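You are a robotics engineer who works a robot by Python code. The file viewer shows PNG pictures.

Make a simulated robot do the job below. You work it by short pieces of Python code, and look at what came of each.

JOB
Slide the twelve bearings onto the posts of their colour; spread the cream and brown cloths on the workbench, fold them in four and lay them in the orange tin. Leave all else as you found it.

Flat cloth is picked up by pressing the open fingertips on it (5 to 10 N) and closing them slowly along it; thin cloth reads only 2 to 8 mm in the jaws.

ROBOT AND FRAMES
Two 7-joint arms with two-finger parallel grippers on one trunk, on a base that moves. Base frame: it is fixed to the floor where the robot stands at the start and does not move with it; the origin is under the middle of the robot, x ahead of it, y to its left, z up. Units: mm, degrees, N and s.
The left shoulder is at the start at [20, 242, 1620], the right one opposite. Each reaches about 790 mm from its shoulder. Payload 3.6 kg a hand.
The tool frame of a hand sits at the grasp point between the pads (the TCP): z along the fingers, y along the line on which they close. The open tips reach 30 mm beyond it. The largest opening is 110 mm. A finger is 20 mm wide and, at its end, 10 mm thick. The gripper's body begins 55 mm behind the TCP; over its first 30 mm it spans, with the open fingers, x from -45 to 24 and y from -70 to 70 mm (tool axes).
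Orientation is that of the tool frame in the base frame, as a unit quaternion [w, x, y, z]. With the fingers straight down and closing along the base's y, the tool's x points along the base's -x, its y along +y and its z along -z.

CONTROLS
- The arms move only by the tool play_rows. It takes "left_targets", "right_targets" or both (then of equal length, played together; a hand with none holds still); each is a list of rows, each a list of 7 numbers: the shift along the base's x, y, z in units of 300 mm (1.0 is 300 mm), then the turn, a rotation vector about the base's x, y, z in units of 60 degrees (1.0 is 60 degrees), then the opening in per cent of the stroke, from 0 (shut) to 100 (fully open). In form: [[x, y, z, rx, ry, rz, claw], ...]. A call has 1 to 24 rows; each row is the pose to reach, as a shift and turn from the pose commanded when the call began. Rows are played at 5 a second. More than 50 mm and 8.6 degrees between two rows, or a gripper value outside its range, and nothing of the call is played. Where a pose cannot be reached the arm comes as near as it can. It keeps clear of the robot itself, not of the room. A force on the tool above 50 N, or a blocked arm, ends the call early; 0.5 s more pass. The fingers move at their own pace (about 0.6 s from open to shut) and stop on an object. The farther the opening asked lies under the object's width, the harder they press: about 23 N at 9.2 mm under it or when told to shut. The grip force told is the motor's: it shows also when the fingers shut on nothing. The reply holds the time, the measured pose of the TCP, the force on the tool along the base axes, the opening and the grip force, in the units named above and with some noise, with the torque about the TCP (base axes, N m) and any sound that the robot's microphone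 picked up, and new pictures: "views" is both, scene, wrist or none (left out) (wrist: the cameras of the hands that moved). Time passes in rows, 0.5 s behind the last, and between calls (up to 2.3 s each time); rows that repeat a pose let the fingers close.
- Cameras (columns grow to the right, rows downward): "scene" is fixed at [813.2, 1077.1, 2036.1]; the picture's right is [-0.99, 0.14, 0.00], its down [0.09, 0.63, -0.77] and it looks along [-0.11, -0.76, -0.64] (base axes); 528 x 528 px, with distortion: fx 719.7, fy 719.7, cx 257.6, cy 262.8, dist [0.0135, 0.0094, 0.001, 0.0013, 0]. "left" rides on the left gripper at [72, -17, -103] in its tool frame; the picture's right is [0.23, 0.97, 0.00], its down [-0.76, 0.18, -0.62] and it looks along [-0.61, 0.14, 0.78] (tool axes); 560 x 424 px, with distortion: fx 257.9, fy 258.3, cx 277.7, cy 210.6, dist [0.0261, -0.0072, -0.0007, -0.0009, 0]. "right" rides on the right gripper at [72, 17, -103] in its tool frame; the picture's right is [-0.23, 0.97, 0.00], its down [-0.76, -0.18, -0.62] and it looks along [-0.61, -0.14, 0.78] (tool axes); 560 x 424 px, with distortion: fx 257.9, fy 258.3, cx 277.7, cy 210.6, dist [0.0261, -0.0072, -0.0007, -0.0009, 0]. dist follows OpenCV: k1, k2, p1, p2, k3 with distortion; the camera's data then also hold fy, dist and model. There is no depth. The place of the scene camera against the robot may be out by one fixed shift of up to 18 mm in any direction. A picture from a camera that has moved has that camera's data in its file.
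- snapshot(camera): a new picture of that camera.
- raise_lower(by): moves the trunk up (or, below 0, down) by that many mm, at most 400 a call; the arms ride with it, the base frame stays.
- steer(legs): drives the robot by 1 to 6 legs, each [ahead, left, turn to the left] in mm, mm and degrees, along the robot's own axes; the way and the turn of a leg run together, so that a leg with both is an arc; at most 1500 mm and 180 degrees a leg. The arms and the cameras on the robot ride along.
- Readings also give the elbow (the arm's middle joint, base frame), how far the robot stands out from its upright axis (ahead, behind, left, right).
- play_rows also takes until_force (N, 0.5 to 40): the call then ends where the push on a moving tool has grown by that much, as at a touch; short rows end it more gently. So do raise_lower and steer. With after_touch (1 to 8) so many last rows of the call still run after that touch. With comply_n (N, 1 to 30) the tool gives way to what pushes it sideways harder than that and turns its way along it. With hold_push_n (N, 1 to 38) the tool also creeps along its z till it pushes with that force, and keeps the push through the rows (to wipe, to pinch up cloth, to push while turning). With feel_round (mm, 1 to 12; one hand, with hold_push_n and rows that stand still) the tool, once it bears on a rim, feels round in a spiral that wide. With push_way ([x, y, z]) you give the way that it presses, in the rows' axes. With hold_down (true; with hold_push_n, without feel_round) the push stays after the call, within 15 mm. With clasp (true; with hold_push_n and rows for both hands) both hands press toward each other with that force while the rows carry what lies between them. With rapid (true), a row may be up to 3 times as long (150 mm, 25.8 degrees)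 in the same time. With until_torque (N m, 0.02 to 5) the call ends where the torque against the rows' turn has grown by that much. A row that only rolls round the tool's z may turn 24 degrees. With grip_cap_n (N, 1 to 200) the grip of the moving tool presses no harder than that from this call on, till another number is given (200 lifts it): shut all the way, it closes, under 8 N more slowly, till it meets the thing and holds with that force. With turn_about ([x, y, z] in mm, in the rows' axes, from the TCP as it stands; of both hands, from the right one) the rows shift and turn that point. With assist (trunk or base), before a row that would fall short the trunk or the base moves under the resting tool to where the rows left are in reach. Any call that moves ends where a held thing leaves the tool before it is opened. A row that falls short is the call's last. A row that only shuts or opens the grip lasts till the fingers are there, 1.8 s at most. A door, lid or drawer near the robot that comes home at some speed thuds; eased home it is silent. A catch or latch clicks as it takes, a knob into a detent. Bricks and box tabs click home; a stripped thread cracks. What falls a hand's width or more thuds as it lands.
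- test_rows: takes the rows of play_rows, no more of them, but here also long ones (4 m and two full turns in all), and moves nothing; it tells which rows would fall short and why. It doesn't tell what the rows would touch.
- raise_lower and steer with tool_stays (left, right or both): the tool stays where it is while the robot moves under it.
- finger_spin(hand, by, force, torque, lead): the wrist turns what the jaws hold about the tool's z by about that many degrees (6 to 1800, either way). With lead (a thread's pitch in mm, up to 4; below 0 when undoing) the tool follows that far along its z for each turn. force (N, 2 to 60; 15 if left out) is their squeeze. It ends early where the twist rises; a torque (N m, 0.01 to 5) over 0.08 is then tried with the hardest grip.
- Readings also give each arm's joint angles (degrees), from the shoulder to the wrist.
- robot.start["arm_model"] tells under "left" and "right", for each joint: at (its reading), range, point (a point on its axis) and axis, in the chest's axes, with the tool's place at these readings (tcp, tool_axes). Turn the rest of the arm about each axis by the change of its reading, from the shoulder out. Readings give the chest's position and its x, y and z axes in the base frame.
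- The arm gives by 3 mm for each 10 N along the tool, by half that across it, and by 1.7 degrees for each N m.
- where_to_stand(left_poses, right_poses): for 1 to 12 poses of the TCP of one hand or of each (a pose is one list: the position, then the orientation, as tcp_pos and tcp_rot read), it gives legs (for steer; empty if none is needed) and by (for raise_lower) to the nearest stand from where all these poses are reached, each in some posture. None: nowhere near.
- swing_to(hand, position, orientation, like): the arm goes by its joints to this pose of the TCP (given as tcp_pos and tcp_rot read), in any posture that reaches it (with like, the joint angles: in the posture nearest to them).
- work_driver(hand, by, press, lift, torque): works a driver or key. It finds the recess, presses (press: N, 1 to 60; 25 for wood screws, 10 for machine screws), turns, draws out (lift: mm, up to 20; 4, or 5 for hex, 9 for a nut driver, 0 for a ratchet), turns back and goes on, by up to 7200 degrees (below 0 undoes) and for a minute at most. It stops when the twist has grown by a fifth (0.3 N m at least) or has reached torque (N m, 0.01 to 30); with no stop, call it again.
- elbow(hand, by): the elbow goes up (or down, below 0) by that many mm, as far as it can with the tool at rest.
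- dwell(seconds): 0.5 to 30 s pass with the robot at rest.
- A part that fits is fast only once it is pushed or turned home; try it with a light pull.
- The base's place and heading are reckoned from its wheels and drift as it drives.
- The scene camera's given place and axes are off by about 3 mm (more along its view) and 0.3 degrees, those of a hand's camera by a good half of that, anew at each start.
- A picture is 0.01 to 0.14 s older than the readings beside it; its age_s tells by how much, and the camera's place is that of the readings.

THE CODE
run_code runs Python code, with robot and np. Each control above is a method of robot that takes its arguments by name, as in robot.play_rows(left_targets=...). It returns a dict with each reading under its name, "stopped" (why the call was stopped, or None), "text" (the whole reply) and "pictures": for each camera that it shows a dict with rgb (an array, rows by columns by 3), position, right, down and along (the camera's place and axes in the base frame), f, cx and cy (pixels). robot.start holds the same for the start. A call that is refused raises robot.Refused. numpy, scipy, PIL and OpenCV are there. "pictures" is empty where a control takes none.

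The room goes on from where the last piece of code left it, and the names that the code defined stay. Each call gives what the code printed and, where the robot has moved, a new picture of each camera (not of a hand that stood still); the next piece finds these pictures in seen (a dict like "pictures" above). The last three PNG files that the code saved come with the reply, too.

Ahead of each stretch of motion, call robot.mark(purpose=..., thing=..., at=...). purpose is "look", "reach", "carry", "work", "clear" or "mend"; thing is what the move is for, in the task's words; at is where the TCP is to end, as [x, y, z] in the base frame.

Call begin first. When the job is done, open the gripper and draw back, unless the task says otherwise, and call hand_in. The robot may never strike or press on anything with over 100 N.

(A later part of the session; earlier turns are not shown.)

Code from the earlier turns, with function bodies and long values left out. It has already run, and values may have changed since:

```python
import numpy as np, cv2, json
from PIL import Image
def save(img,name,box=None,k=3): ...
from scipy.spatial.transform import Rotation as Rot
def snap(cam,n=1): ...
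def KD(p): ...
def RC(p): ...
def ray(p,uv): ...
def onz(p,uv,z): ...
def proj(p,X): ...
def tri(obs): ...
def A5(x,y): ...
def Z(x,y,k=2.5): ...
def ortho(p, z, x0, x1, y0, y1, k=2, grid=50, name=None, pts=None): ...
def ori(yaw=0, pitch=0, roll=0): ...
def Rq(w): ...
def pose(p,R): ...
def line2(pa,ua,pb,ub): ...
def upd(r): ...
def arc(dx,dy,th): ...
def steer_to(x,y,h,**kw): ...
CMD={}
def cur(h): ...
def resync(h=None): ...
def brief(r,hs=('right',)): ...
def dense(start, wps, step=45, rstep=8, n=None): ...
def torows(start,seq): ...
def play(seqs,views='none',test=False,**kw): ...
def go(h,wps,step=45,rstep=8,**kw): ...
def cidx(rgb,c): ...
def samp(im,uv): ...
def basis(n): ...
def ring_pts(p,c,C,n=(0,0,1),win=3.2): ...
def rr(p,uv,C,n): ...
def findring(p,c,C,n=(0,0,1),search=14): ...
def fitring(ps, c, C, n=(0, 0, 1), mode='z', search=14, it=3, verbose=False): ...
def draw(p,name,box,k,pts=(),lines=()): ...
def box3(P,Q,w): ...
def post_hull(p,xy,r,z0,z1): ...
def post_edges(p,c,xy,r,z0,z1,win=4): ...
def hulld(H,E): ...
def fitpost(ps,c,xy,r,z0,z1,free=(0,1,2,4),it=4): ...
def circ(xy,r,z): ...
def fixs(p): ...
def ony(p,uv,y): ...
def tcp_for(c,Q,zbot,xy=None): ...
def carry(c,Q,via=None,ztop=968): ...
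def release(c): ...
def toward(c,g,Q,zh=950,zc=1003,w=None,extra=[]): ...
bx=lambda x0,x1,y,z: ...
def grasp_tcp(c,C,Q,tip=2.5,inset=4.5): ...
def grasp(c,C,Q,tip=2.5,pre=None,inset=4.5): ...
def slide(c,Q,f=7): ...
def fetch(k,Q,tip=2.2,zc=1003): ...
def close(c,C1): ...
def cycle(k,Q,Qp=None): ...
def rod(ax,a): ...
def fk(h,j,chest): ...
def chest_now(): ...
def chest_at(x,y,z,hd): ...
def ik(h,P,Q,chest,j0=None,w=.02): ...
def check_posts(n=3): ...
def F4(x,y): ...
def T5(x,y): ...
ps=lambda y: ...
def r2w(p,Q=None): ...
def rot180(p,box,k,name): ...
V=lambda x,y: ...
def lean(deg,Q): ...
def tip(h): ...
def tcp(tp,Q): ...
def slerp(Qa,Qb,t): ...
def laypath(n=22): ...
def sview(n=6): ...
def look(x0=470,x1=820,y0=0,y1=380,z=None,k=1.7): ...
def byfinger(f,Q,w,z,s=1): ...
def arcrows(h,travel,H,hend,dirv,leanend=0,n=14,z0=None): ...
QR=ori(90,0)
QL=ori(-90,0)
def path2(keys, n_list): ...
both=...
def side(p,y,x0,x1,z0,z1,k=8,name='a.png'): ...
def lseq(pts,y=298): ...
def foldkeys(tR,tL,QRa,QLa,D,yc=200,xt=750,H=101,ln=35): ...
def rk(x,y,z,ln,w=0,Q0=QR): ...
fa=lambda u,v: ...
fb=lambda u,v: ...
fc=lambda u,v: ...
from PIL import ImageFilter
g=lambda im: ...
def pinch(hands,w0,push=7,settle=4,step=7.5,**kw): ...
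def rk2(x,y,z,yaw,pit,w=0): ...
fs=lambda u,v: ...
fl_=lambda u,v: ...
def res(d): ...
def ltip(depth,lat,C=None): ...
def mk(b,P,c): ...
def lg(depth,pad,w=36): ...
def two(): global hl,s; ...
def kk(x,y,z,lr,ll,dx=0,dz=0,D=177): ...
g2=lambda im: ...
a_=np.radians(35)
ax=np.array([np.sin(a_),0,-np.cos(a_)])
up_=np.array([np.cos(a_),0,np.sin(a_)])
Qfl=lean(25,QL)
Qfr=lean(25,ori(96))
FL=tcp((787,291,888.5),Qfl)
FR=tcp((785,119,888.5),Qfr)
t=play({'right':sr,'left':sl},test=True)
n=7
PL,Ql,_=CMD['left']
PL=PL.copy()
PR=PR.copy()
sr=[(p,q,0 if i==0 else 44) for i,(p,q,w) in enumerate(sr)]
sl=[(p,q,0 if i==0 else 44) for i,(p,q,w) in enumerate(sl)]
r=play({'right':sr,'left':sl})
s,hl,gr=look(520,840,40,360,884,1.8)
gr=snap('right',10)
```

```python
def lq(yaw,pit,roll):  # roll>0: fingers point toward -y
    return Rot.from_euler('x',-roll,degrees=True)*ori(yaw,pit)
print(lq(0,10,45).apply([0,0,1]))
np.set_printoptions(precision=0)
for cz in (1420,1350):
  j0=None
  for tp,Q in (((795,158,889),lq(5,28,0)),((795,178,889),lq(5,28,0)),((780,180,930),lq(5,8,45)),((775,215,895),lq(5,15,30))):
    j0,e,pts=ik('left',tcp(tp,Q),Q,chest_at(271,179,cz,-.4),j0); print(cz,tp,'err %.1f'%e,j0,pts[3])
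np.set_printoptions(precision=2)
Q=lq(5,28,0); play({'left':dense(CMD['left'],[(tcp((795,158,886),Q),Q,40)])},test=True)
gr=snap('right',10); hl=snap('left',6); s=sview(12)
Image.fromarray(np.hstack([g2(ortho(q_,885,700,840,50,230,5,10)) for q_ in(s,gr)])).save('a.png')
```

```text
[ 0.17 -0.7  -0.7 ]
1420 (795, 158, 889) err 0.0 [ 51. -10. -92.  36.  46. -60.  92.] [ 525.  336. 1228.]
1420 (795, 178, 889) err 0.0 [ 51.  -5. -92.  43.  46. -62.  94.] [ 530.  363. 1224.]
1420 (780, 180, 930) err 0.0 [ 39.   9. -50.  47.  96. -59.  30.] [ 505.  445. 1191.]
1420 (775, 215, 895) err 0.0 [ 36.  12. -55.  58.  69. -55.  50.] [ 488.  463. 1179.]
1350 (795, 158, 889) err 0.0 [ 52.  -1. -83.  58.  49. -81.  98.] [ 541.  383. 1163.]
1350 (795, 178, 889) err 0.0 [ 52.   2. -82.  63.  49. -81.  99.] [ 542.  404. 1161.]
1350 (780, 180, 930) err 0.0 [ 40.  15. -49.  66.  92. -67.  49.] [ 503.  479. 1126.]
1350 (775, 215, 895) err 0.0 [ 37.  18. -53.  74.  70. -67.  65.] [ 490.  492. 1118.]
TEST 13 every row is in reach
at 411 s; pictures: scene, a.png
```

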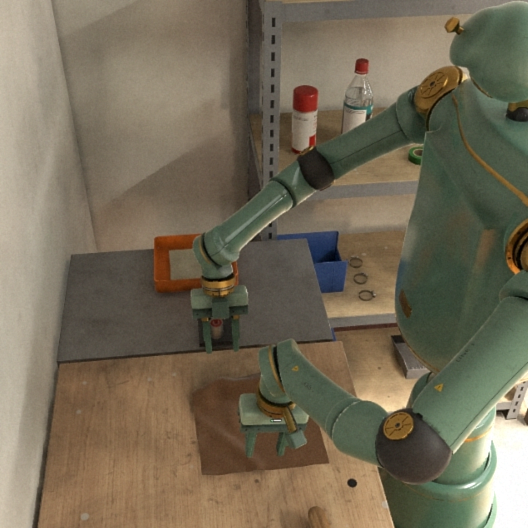

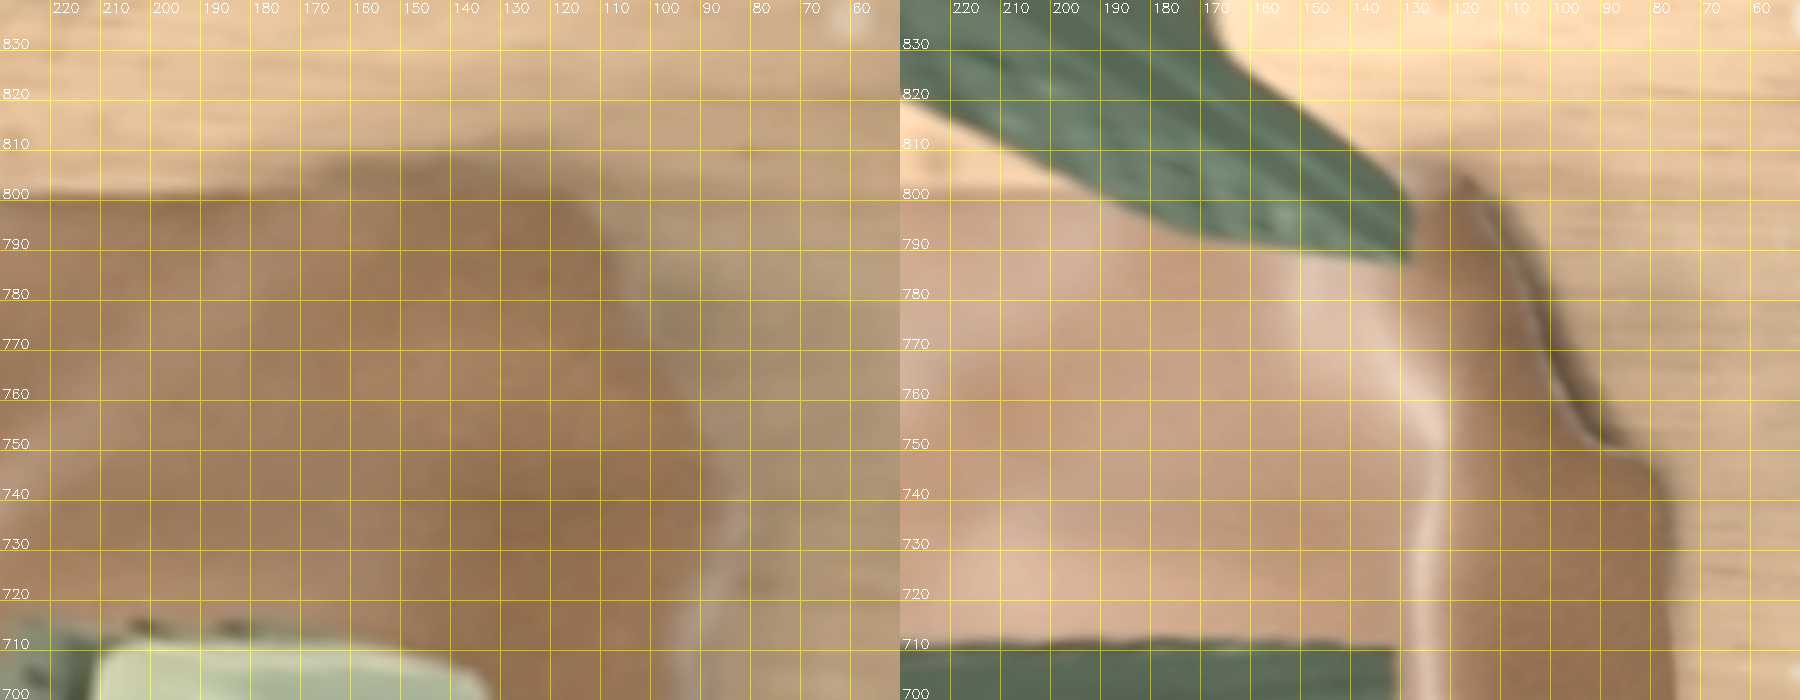

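```python
gr=snap('right',30)
im=gr['rgb'].astype(float); c=im[95:185,195:295]; c=np.clip((c-c.min())/(np.percentile(c,99)-c.min()),0,1)**.7
Image.fromarray((c*255).astype(np.uint8)).resize((1400,1260),Image.LANCZOS).rotate(180).filter(ImageFilter.UnsharpMask(12,120,0)).save('a.png')
s=sview(40); c=s['rgb'][368:428,180:240].astype(float); c=np.clip((c-c.min())/(np.percentile(c,99)-c.min()),0,1)**.7
Image.fromarray((c*255).astype(np.uint8)).resize((1080,1080),Image.LANCZOS).filter(ImageFilter.UnsharpMask(16,120,0)).save('b.png')
```

```text
at 411 s; pictures: a.png, b.png
```

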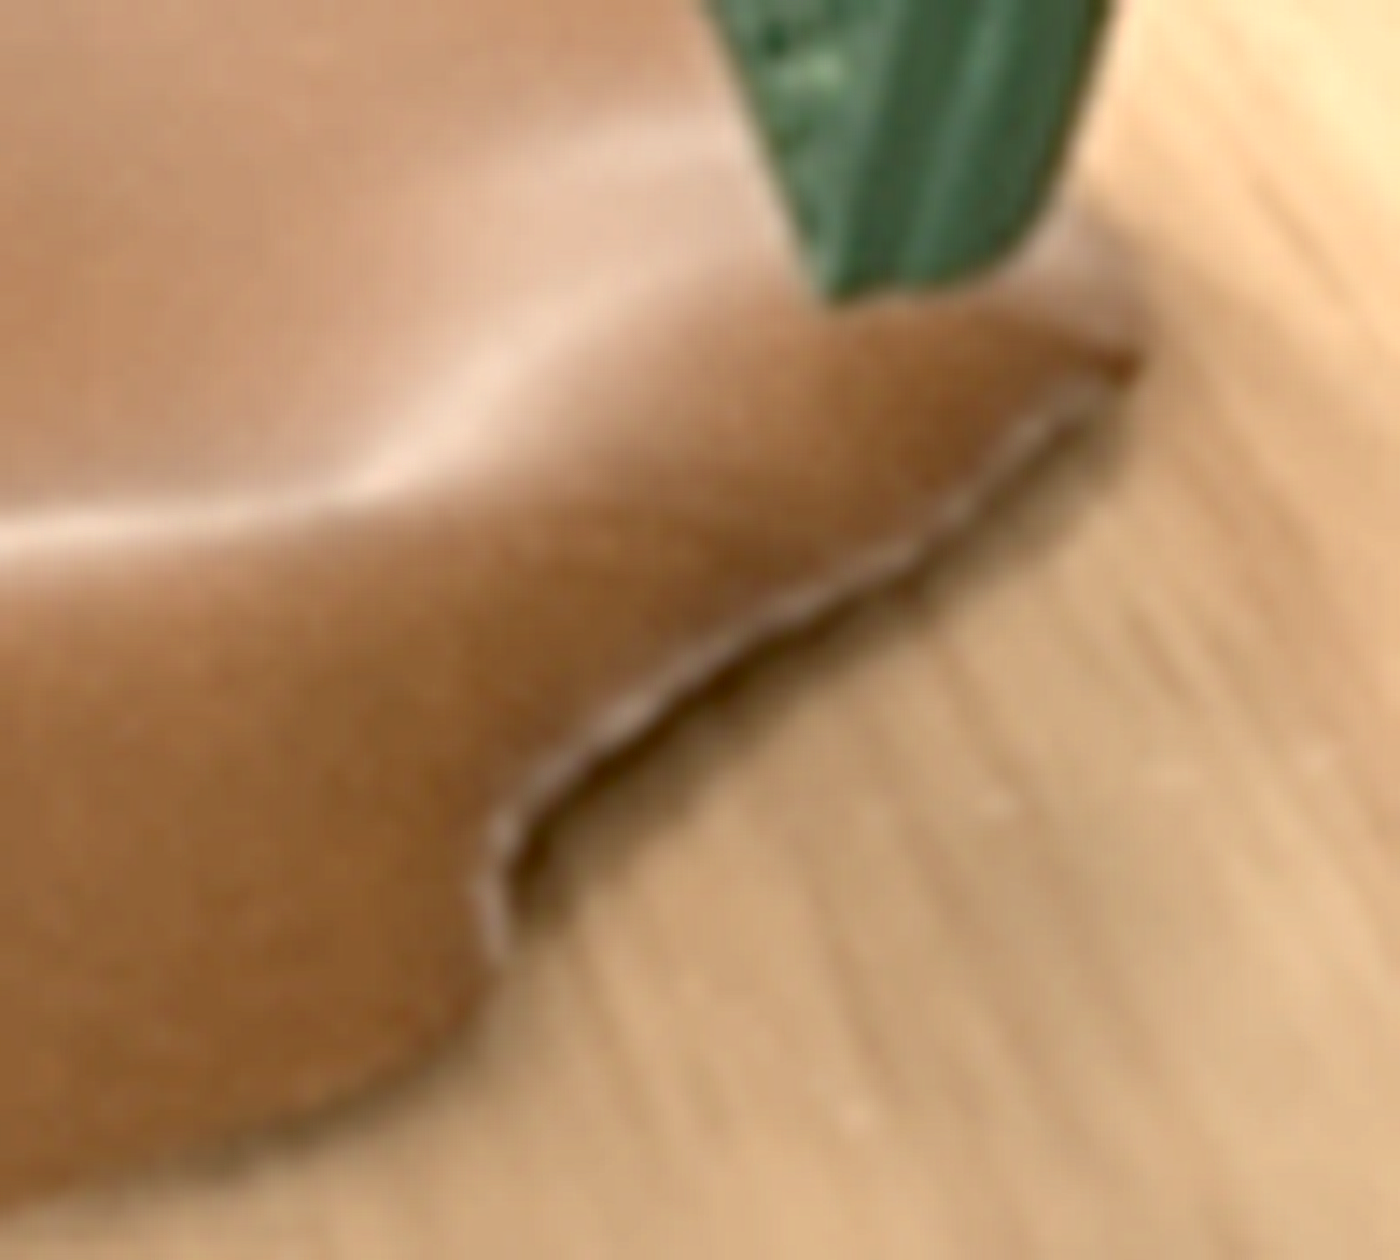

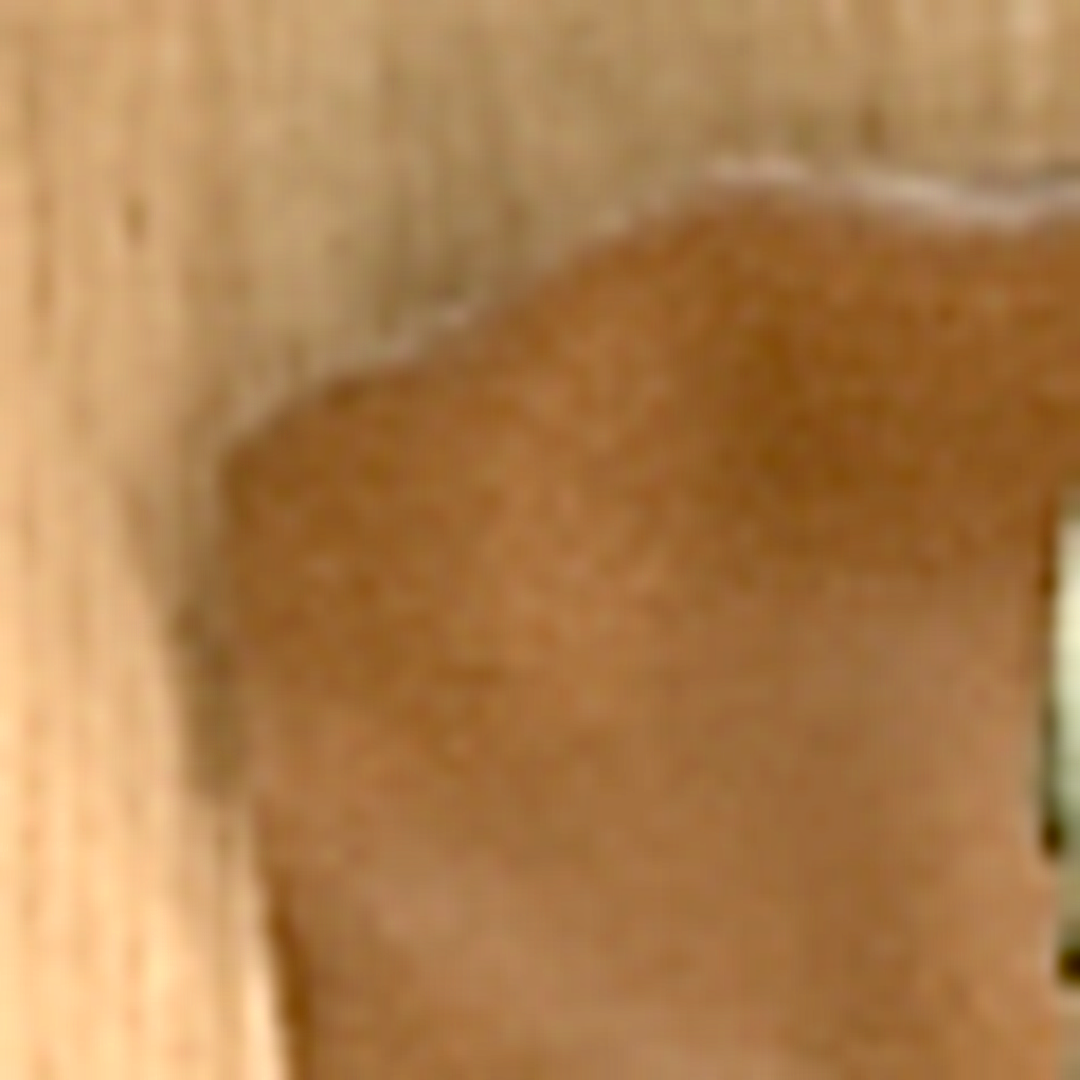

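```python
Qp=lq(3,28,0); Pp=tcp((797,154,890),Qp)
sl=dense(CMD['left'],[(Pp+[-12,15,45],Qp,40)],rstep=8.3)
sr=dense(CMD['right'],[((672,30,985),ori(80,22),44)],step=12)
t=play({'right':sr,'left':sl+dense(sl[-1],[(Pp-[0,0,4],Qp,40)])},test=True)
if 'every row' in t['text']:
    robot.mark(purpose='mend',thing='brown cloth',at=list(Pp))
    r=play({'right':sr,'left':sl}); brief(r,('right','left'))
hl=snap('left',10); gr=snap('right',6)
Image.fromarray(np.hstack([g2(ortho(q_,885,700,840,50,230,5,10)) for q_ in(hl,gr)])).save('a.png')
Image.fromarray(g2(hl['rgb'])).crop((110,40,400,220)).resize((1450,900),Image.LANCZOS).rotate(180).save('b.png'); print(hl['position'])
```

```text
TEST 14 every row is in reach
t=413.6 stop=None
 right pos [672.6, 29.1, 984.1] F [-1.3, 1.4, -1.2] M [-0.11, -0.18, -0.13] w 43.7 gf 0.3
   j [38.8, 38.0, -64.6, 93.3, 84.2, -75.6, -14.5] elbow [455.9, -234.9, 1220.0]
 left pos [771.8, 168.6, 959.5] F [0.8, 0.0, 0.7] M [-0.01, 0.11, 0.01] w 41.3 gf 0.1
   j [50.7, 1.3, -83.1, 59.9, 45.4, -76.3, 96.0] elbow [533.0, 396.1, 1220.0] 
  chest [271.1, 178.9, 1419.7] ["left joints allow a turn about the tool's z of: [290.0, -100.0]", "right joints allow a turn about the tool's z of: [190.0, -150.0]", 'stops so far: 2']
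[ 660.3  146.7 1017.3]
at 414 s; pictures: scene, right, left, a.png, b.png
```

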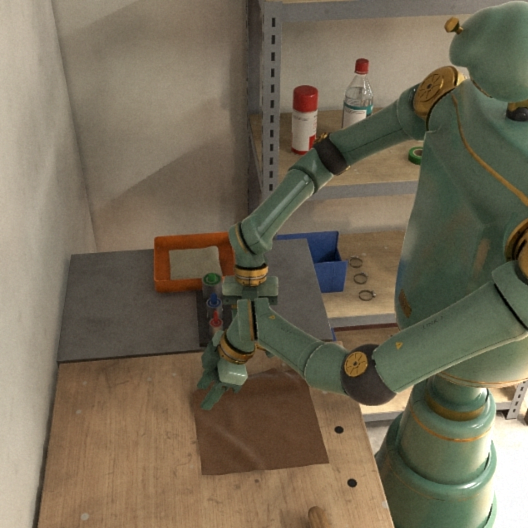

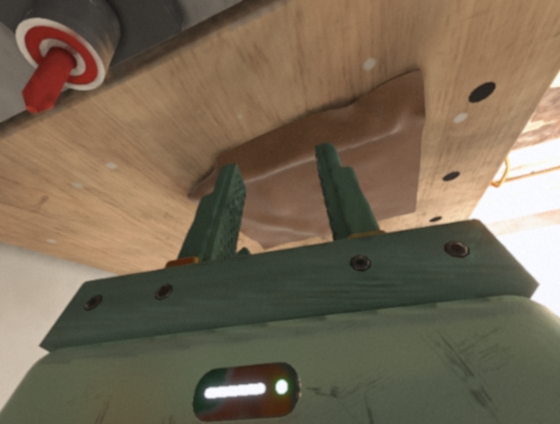

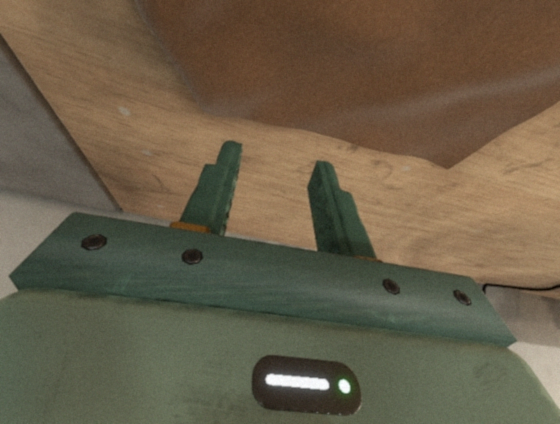

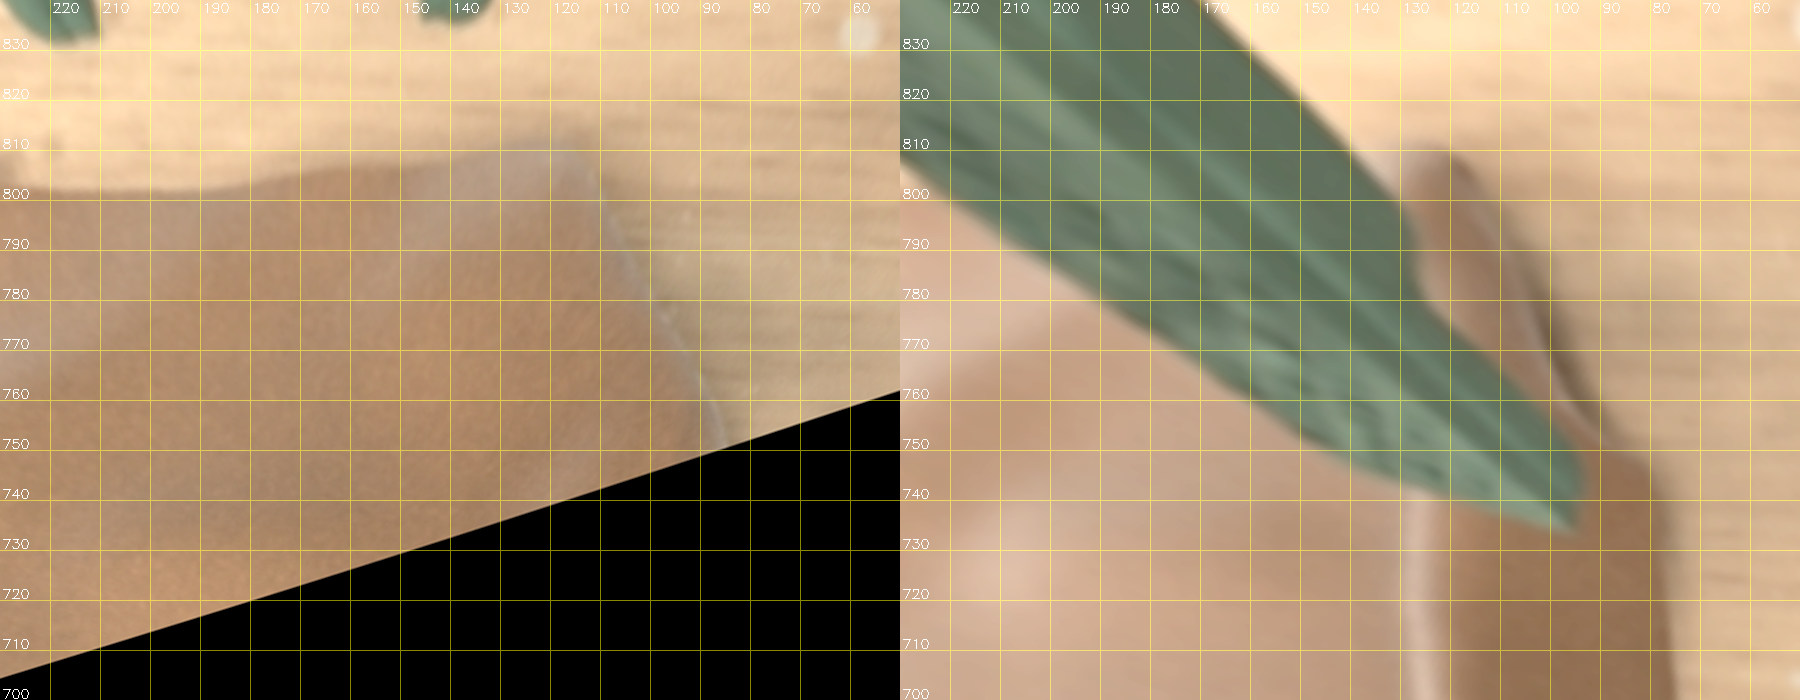

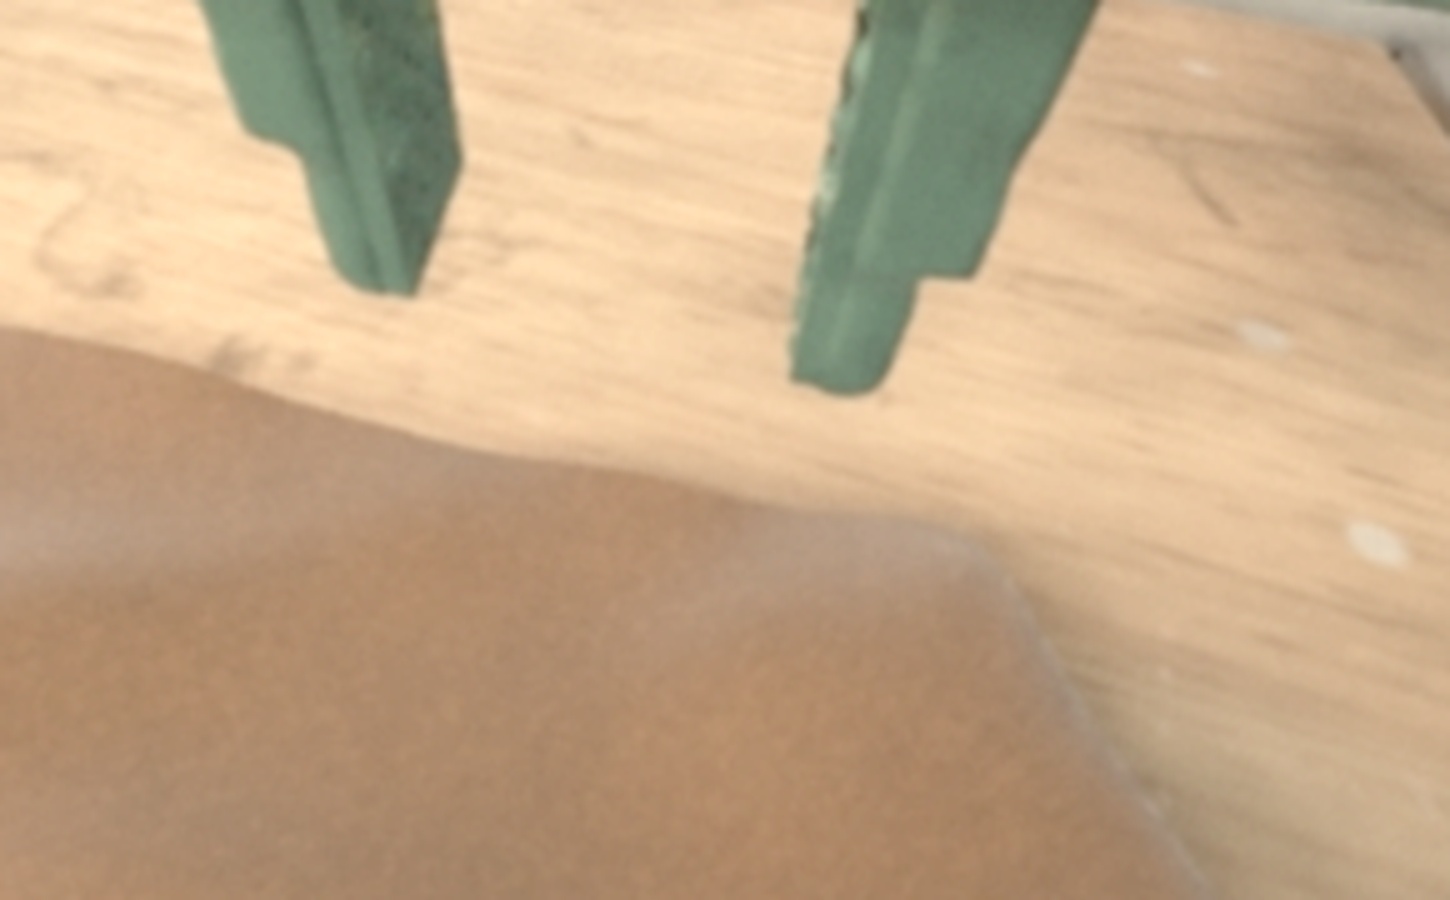

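```python
robot.mark(purpose='mend',thing='brown cloth',at=list(Pp+[0,19,0]))
r=pinch({'left':(Pp,Qp,(0,19,0))},40,push=7.5,push_way=[0,0,-1],step=9)
P=CMD['left'][0].copy()
r=play({'left':[(P+[0,0,1],Qp,0),(P+[0,0,3],Qp,0)]},grip_cap_n=21); brief(r,('left',))
if 1<r['left_width']<4.5:
    Qu=lq(3,8,45)
    seq=dense(CMD['left'],[(tcp((792,175,905),lq(3,24,8)),lq(3,24,8),0),(tcp((778,180,940),Qu),Qu,0)],rstep=8)
    t=play({'left':seq},test=True)
    if 'every row' in t['text']:
        robot.mark(purpose='mend',thing='brown cloth',at=list(seq[-1][0]))
        r=play({'left':seq}); brief(r,('left',))
hl=snap('left',10); gr=snap('right',10); s=sview(10)
a=Image.fromarray(g2(hl['rgb'])).crop((130,30,370,230)).resize((960,800),Image.LANCZOS).rotate(180)
b=Image.fromarray(g2(gr['rgb'])).crop((160,110,304,230)).resize((960,800),Image.LANCZOS).rotate(180)
Image.fromarray(np.hstack([np.array(a),np.array(b)])).save('a.png'); print(hl['position'],gr['position'])
```

```text
t=417.2 stop=None
 left pos [783.1, 171.4, 912.7] F [0.7, -1.7, 6.1] M [-0.04, 0.03, 0.02] w 2.3 gf 23.0
   j [48.8, -5.4, -84.3, 41.3, 40.5, -61.3, 88.2] elbow [522.2, 360.0, 1215.0] 
  chest [270.6, 179.0, 1419.7] ["left joints allow a turn about the tool's z of: [270.0, -100.0]", 'stops so far: 2']
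t=418.1 stop=None
 left pos [783.6, 173.2, 913.3] F [0.3, -0.2, 0.7] M [0.01, 0.05, 0.03] w 2.3 gf 23.1
   j [49.0, -5.5, -84.0, 41.3, 41.1, -62.2, 87.7] elbow [523.1, 360.1, 1215.9] 
  chest [271.1, 179.2, 1419.7] ["left joints allow a turn about the tool's z of: [270.0, -100.0]", 'stops so far: 2']
TEST 8 every row is in reach
t=420.1 stop=None
 left pos [774.4, 202.2, 958.5] F [1.2, -0.4, 0.4] M [0.12, 0.1, -0.1] w 2.3 gf 22.9
   j [43.2, 12.9, -59.6, 51.1, 102.2, -54.7, 30.4] elbow [513.0, 464.0, 1200.0] 
  chest [271.1, 179.4, 1419.7] ["left joints allow a turn about the tool's z of: [200.0, -170.0]", 'stops so far: 2']
[ 689.6  252.  1039.4] [ 638.7  -71.9 1053.4]
at 421 s; pictures: scene, left, a.png
```

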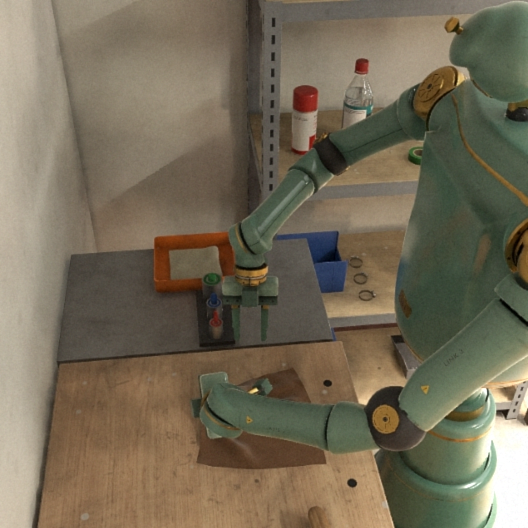

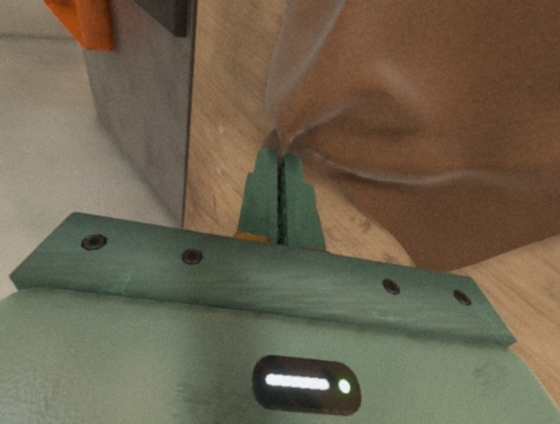

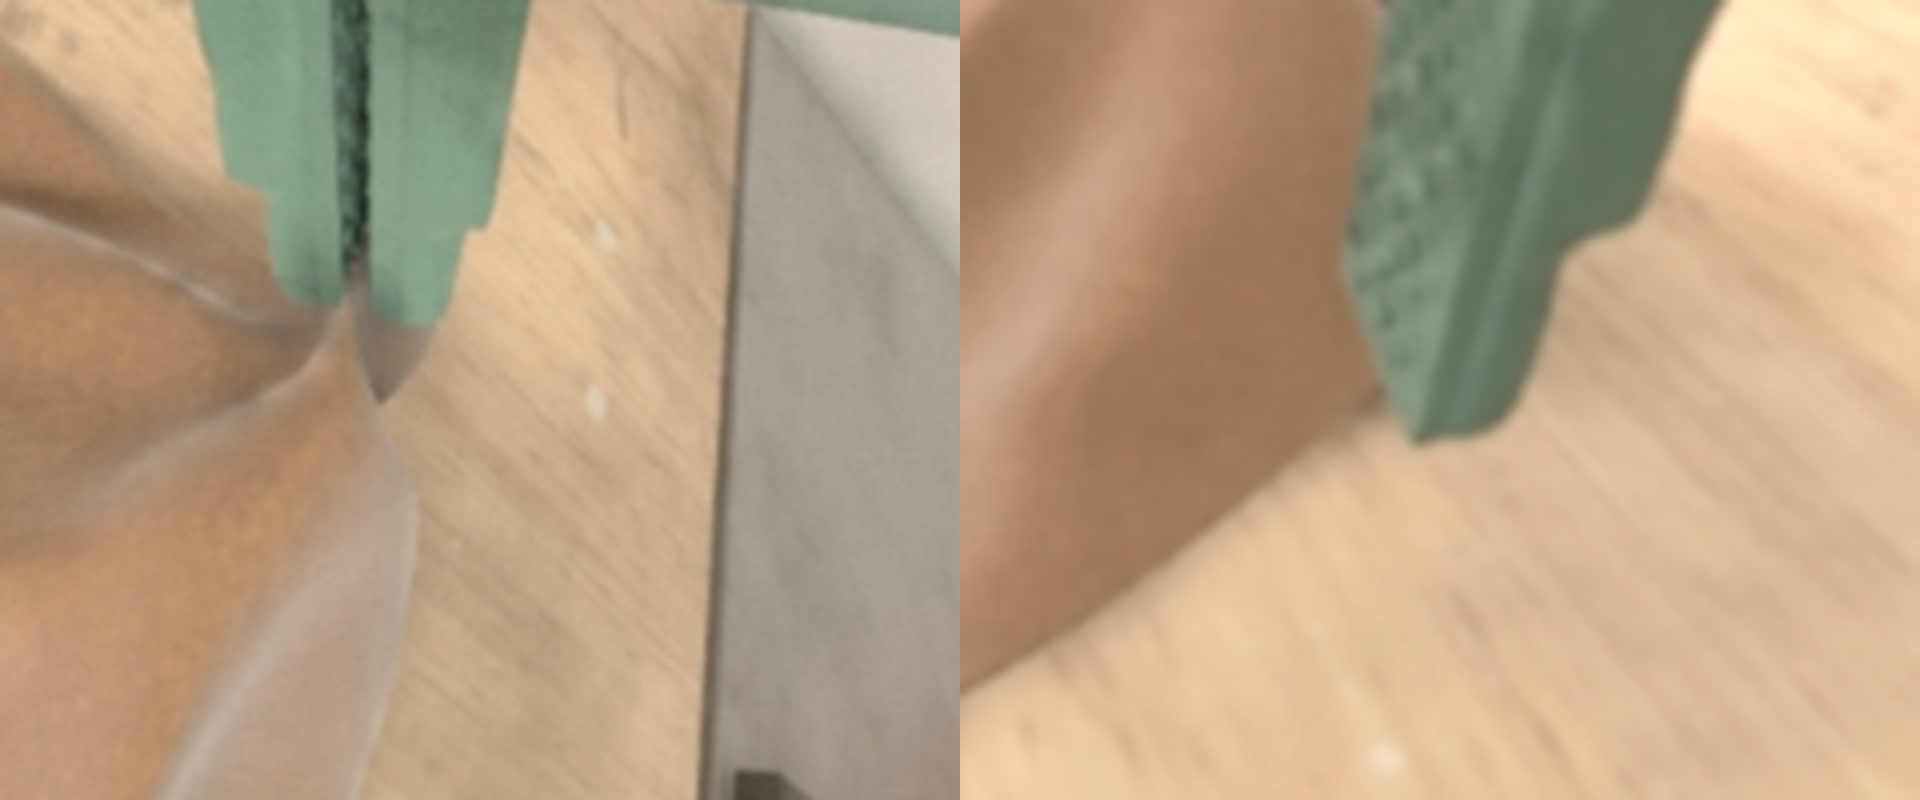

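```python
sr=dense(CMD['right'],[rk2(680,72,975,42,42,44)],rstep=8.3)
t=play({'right':sr},test=True)
if 'every row' in t['text']:
    robot.mark(purpose='look',thing='brown cloth',at=list(sr[-1][0]))
    r=play({'right':sr}); brief(r,('right',))
gr=snap('right',12); print(gr['position'],proj(gr,np.array([[778,180,940.],[778,150,885]])))
Image.fromarray(g2(gr['rgb'])).crop((180,50,380,210)).resize((1400,1120),Image.LANCZOS).rotate(180).save('a.png')
```

```text
TEST 6 every row is in reach
t=422.3 stop=None
 right pos [665.9, 58.1, 996.4] F [-1.0, 0.9, -0.6] M [-0.06, -0.14, -0.16] w 43.7 gf 0.1
   j [17.1, 37.6, -51.2, 107.7, 43.0, -54.6, 25.3] elbow [375.1, -235.9, 1174.1] 
  chest [270.9, 179.4, 1419.7] ["right joints allow a turn about the tool's z of: [170.0, -300.0]", 'stops so far: 2']
[ 564.   -12.  1025.4] [[307.63 177.72]
 [278.48 129.77]]
at 422 s; pictures: scene, right, a.png
```

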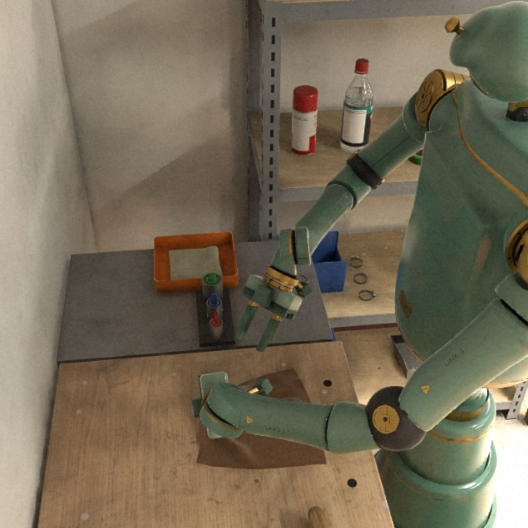

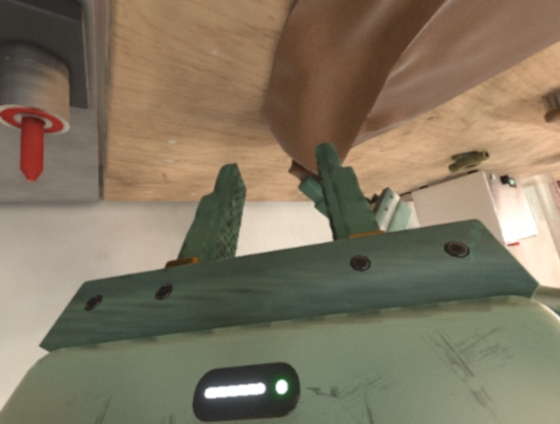

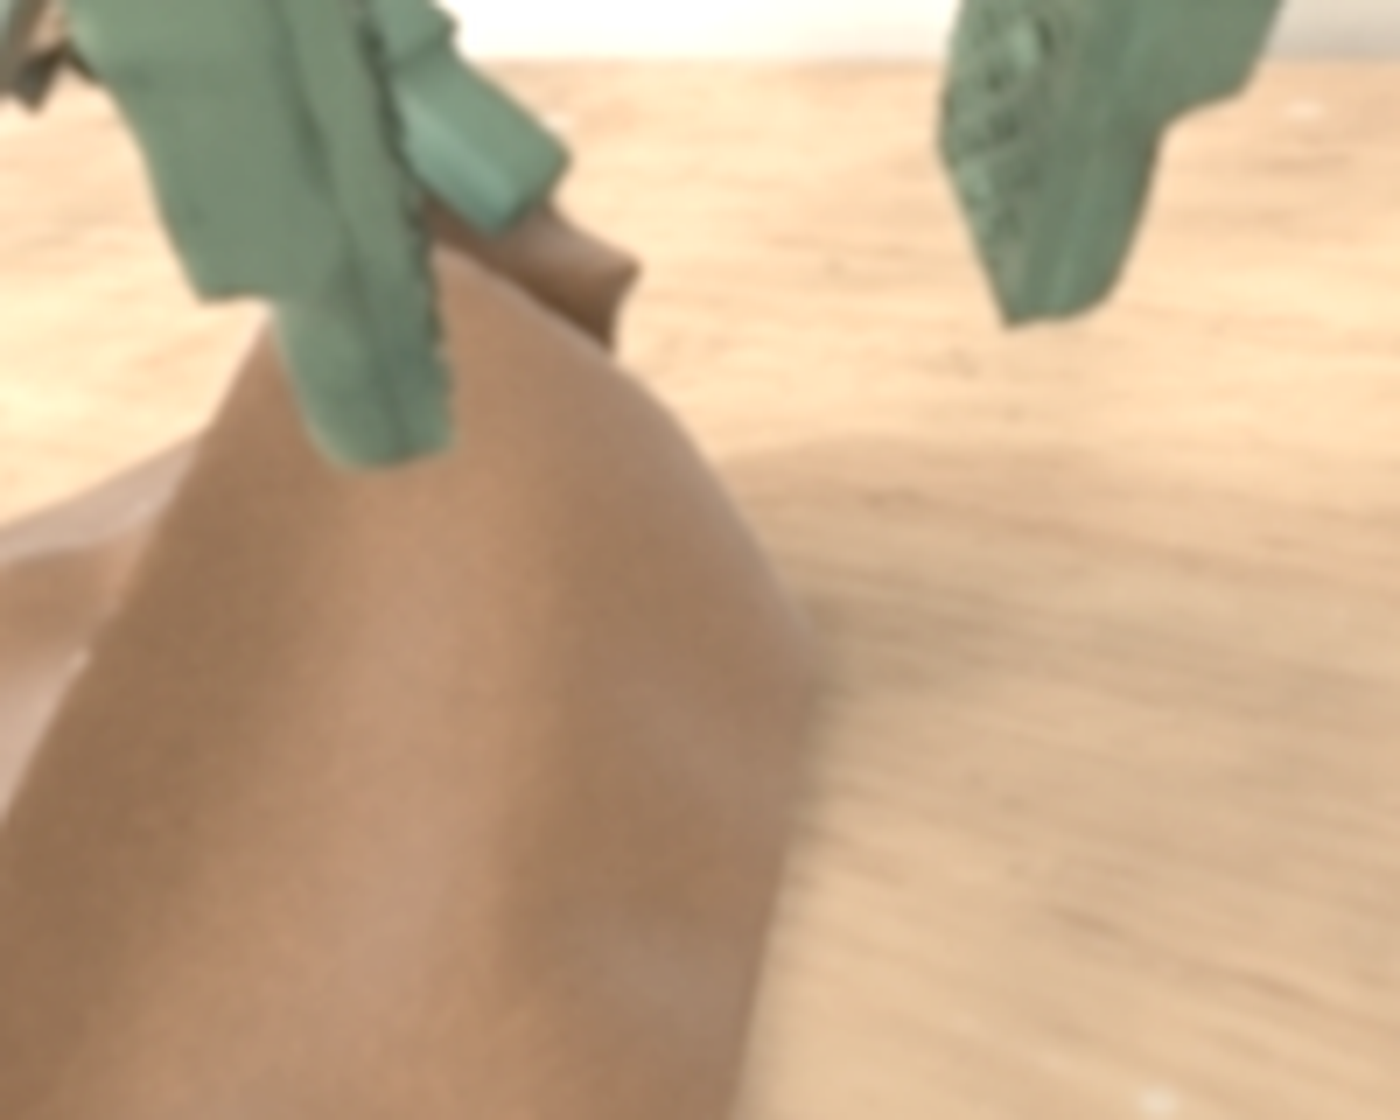

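```python
X,e=tri([(hl,np.array([370-380/4-.5,230-400/4-.5])),(gr,np.array([380-635/7-.5,210-268/7-.5]))]); print('hinge end',X,e)
Qu=lq(3,16,62)
seq=dense(CMD['left'],[(tcp((786,174,944),Qu),Qu,0)],rstep=7)
t=play({'left':seq},test=True)
if 'every row' in t['text']:
    robot.mark(purpose='mend',thing='brown cloth',at=list(seq[-1][0]))
    r=play({'left':seq}); brief(r,('left',))
gr=snap('right',12); hl=snap('left',8)
a=Image.fromarray(g2(hl['rgb'])).crop((170,50,370,210)).resize((1000,800),Image.LANCZOS).rotate(180)
b=Image.fromarray(g2(gr['rgb'])).crop((230,100,355,200)).resize((1000,800),Image.LANCZOS).rotate(180)
Image.fromarray(np.hstack([np.array(a),np.array(b)])).save('a.png')
```

```text
hinge end [773.58 157.33 928.52] [array([-10.6,   5.2]), array([ 3.5, -5.8])]
TEST 3 every row is in reach
t=423.4 stop=None
 left pos [778.1, 200.7, 955.6] F [1.3, 0.0, 0.4] M [0.08, 0.08, -0.14] w 2.3 gf 22.6
   j [34.7, 9.8, -44.0, 45.3, 116.5, -51.4, 5.1] elbow [483.0, 452.2, 1172.1] 
  chest [271.1, 179.2, 1419.7] ["left joints allow a turn about the tool's z of: [180.0, -180.0]", 'stops so far: 2']
at 424 s; pictures: scene, left, a.png
```

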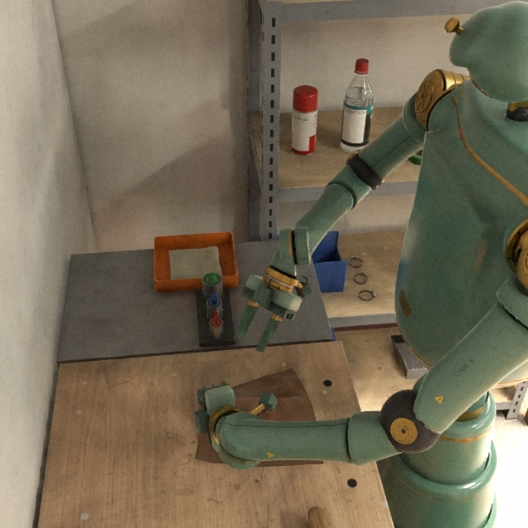

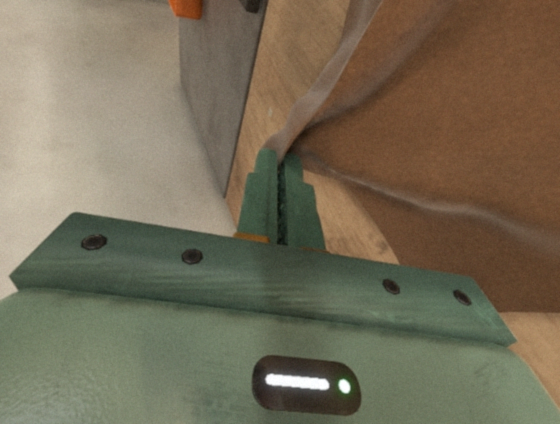

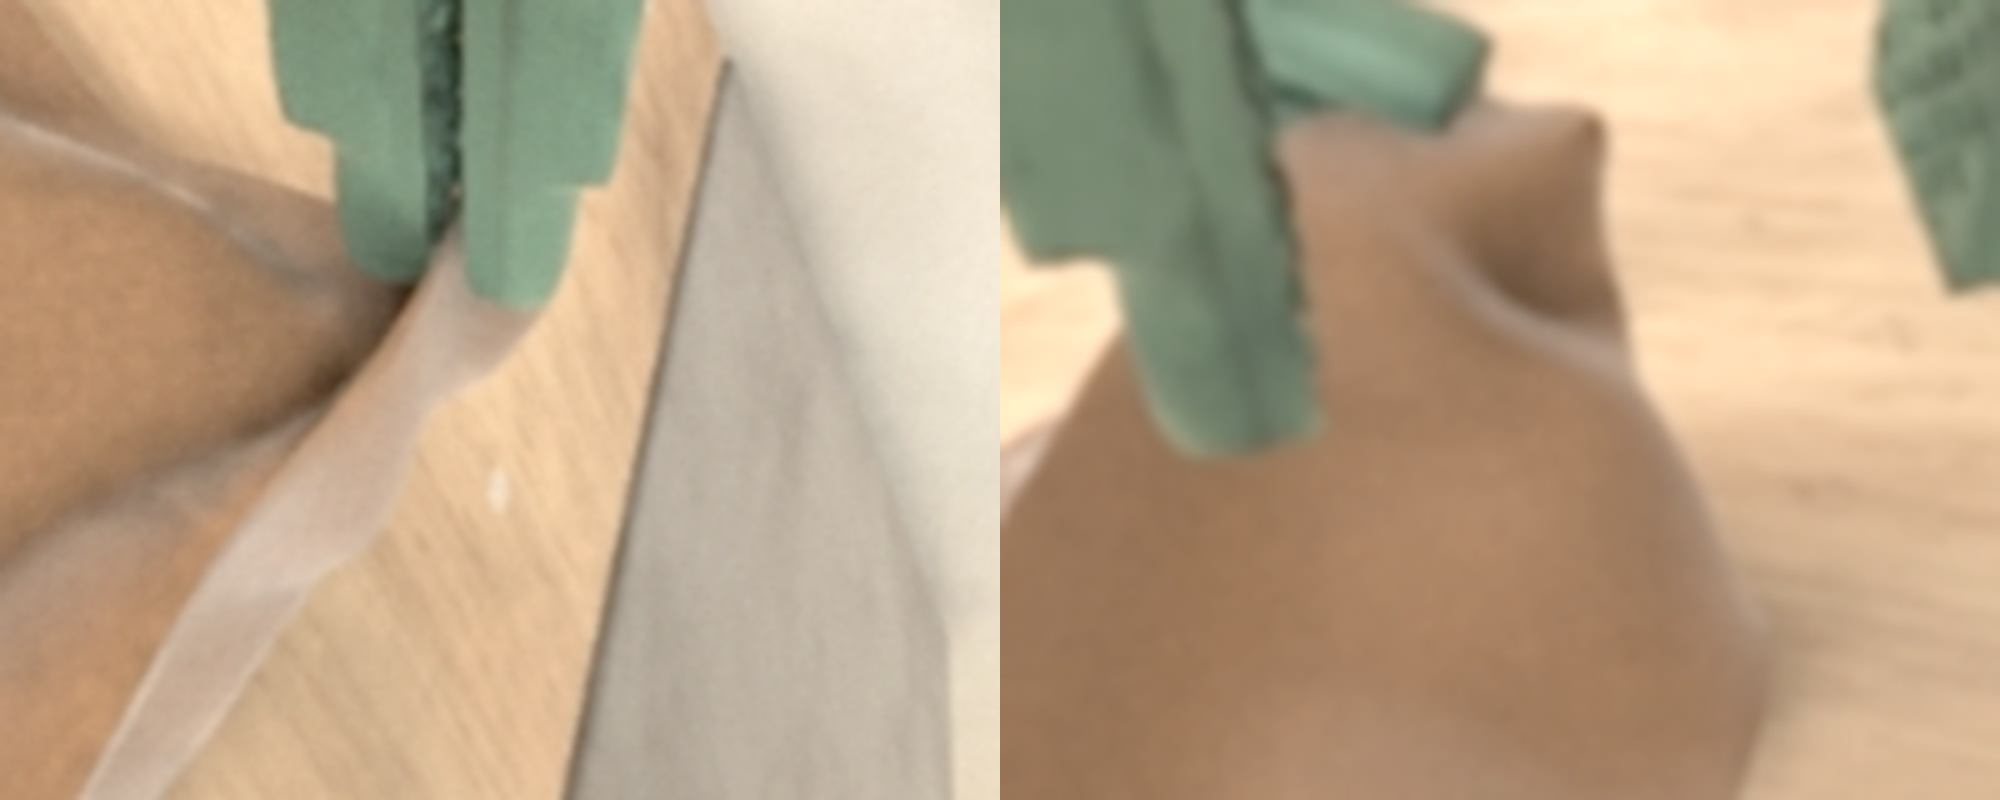

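```python
def lk(x,y,z,pit,roll,w=0,yaw=3): Q=lq(yaw,pit,roll); return (tcp((x,y,z),Q),Q,w)
seq=[lk(786,174,936,16,62),lk(785,178,929,16,60),lk(781,188,923,16,55),lk(776,199,917,16,50),lk(771,209,910,17,44),lk(767,217,903,18,37),lk(764,222,897,19,30)]
t=play({'left':seq},test=True)
if 'every row' in t['text']:
    robot.mark(purpose='mend',thing='brown cloth',at=list(seq[-1][0]))
    r=play({'left':seq}); brief(r,('left',))
gr=snap('right',12); hl=snap('left',8)
a=Image.fromarray(g2(hl['rgb'])).crop((150,30,400,230)).resize((1000,800),Image.LANCZOS).rotate(180)
b=Image.fromarray(g2(gr['rgb'])).crop((220,70,395,210)).resize((1000,800),Image.LANCZOS).rotate(180)
Image.fromarray(np.hstack([np.array(a),np.array(b)])).save('a.png')
```

```text
TEST 7 every row is in reach
t=425.3 stop=None
 left pos [754.1, 236.6, 919.4] F [0.6, -0.3, 0.3] M [0.01, 0.05, -0.01] w 2.3 gf 22.7
   j [40.7, 20.2, -71.3, 66.3, 65.8, -43.0, 60.5] elbow [493.9, 501.1, 1192.1] 
  chest [271.0, 178.9, 1419.2] ["left joints allow a turn about the tool's z of: [360.0, -140.0]", 'stops so far: 2']
at 425 s; pictures: scene, left, a.png
```

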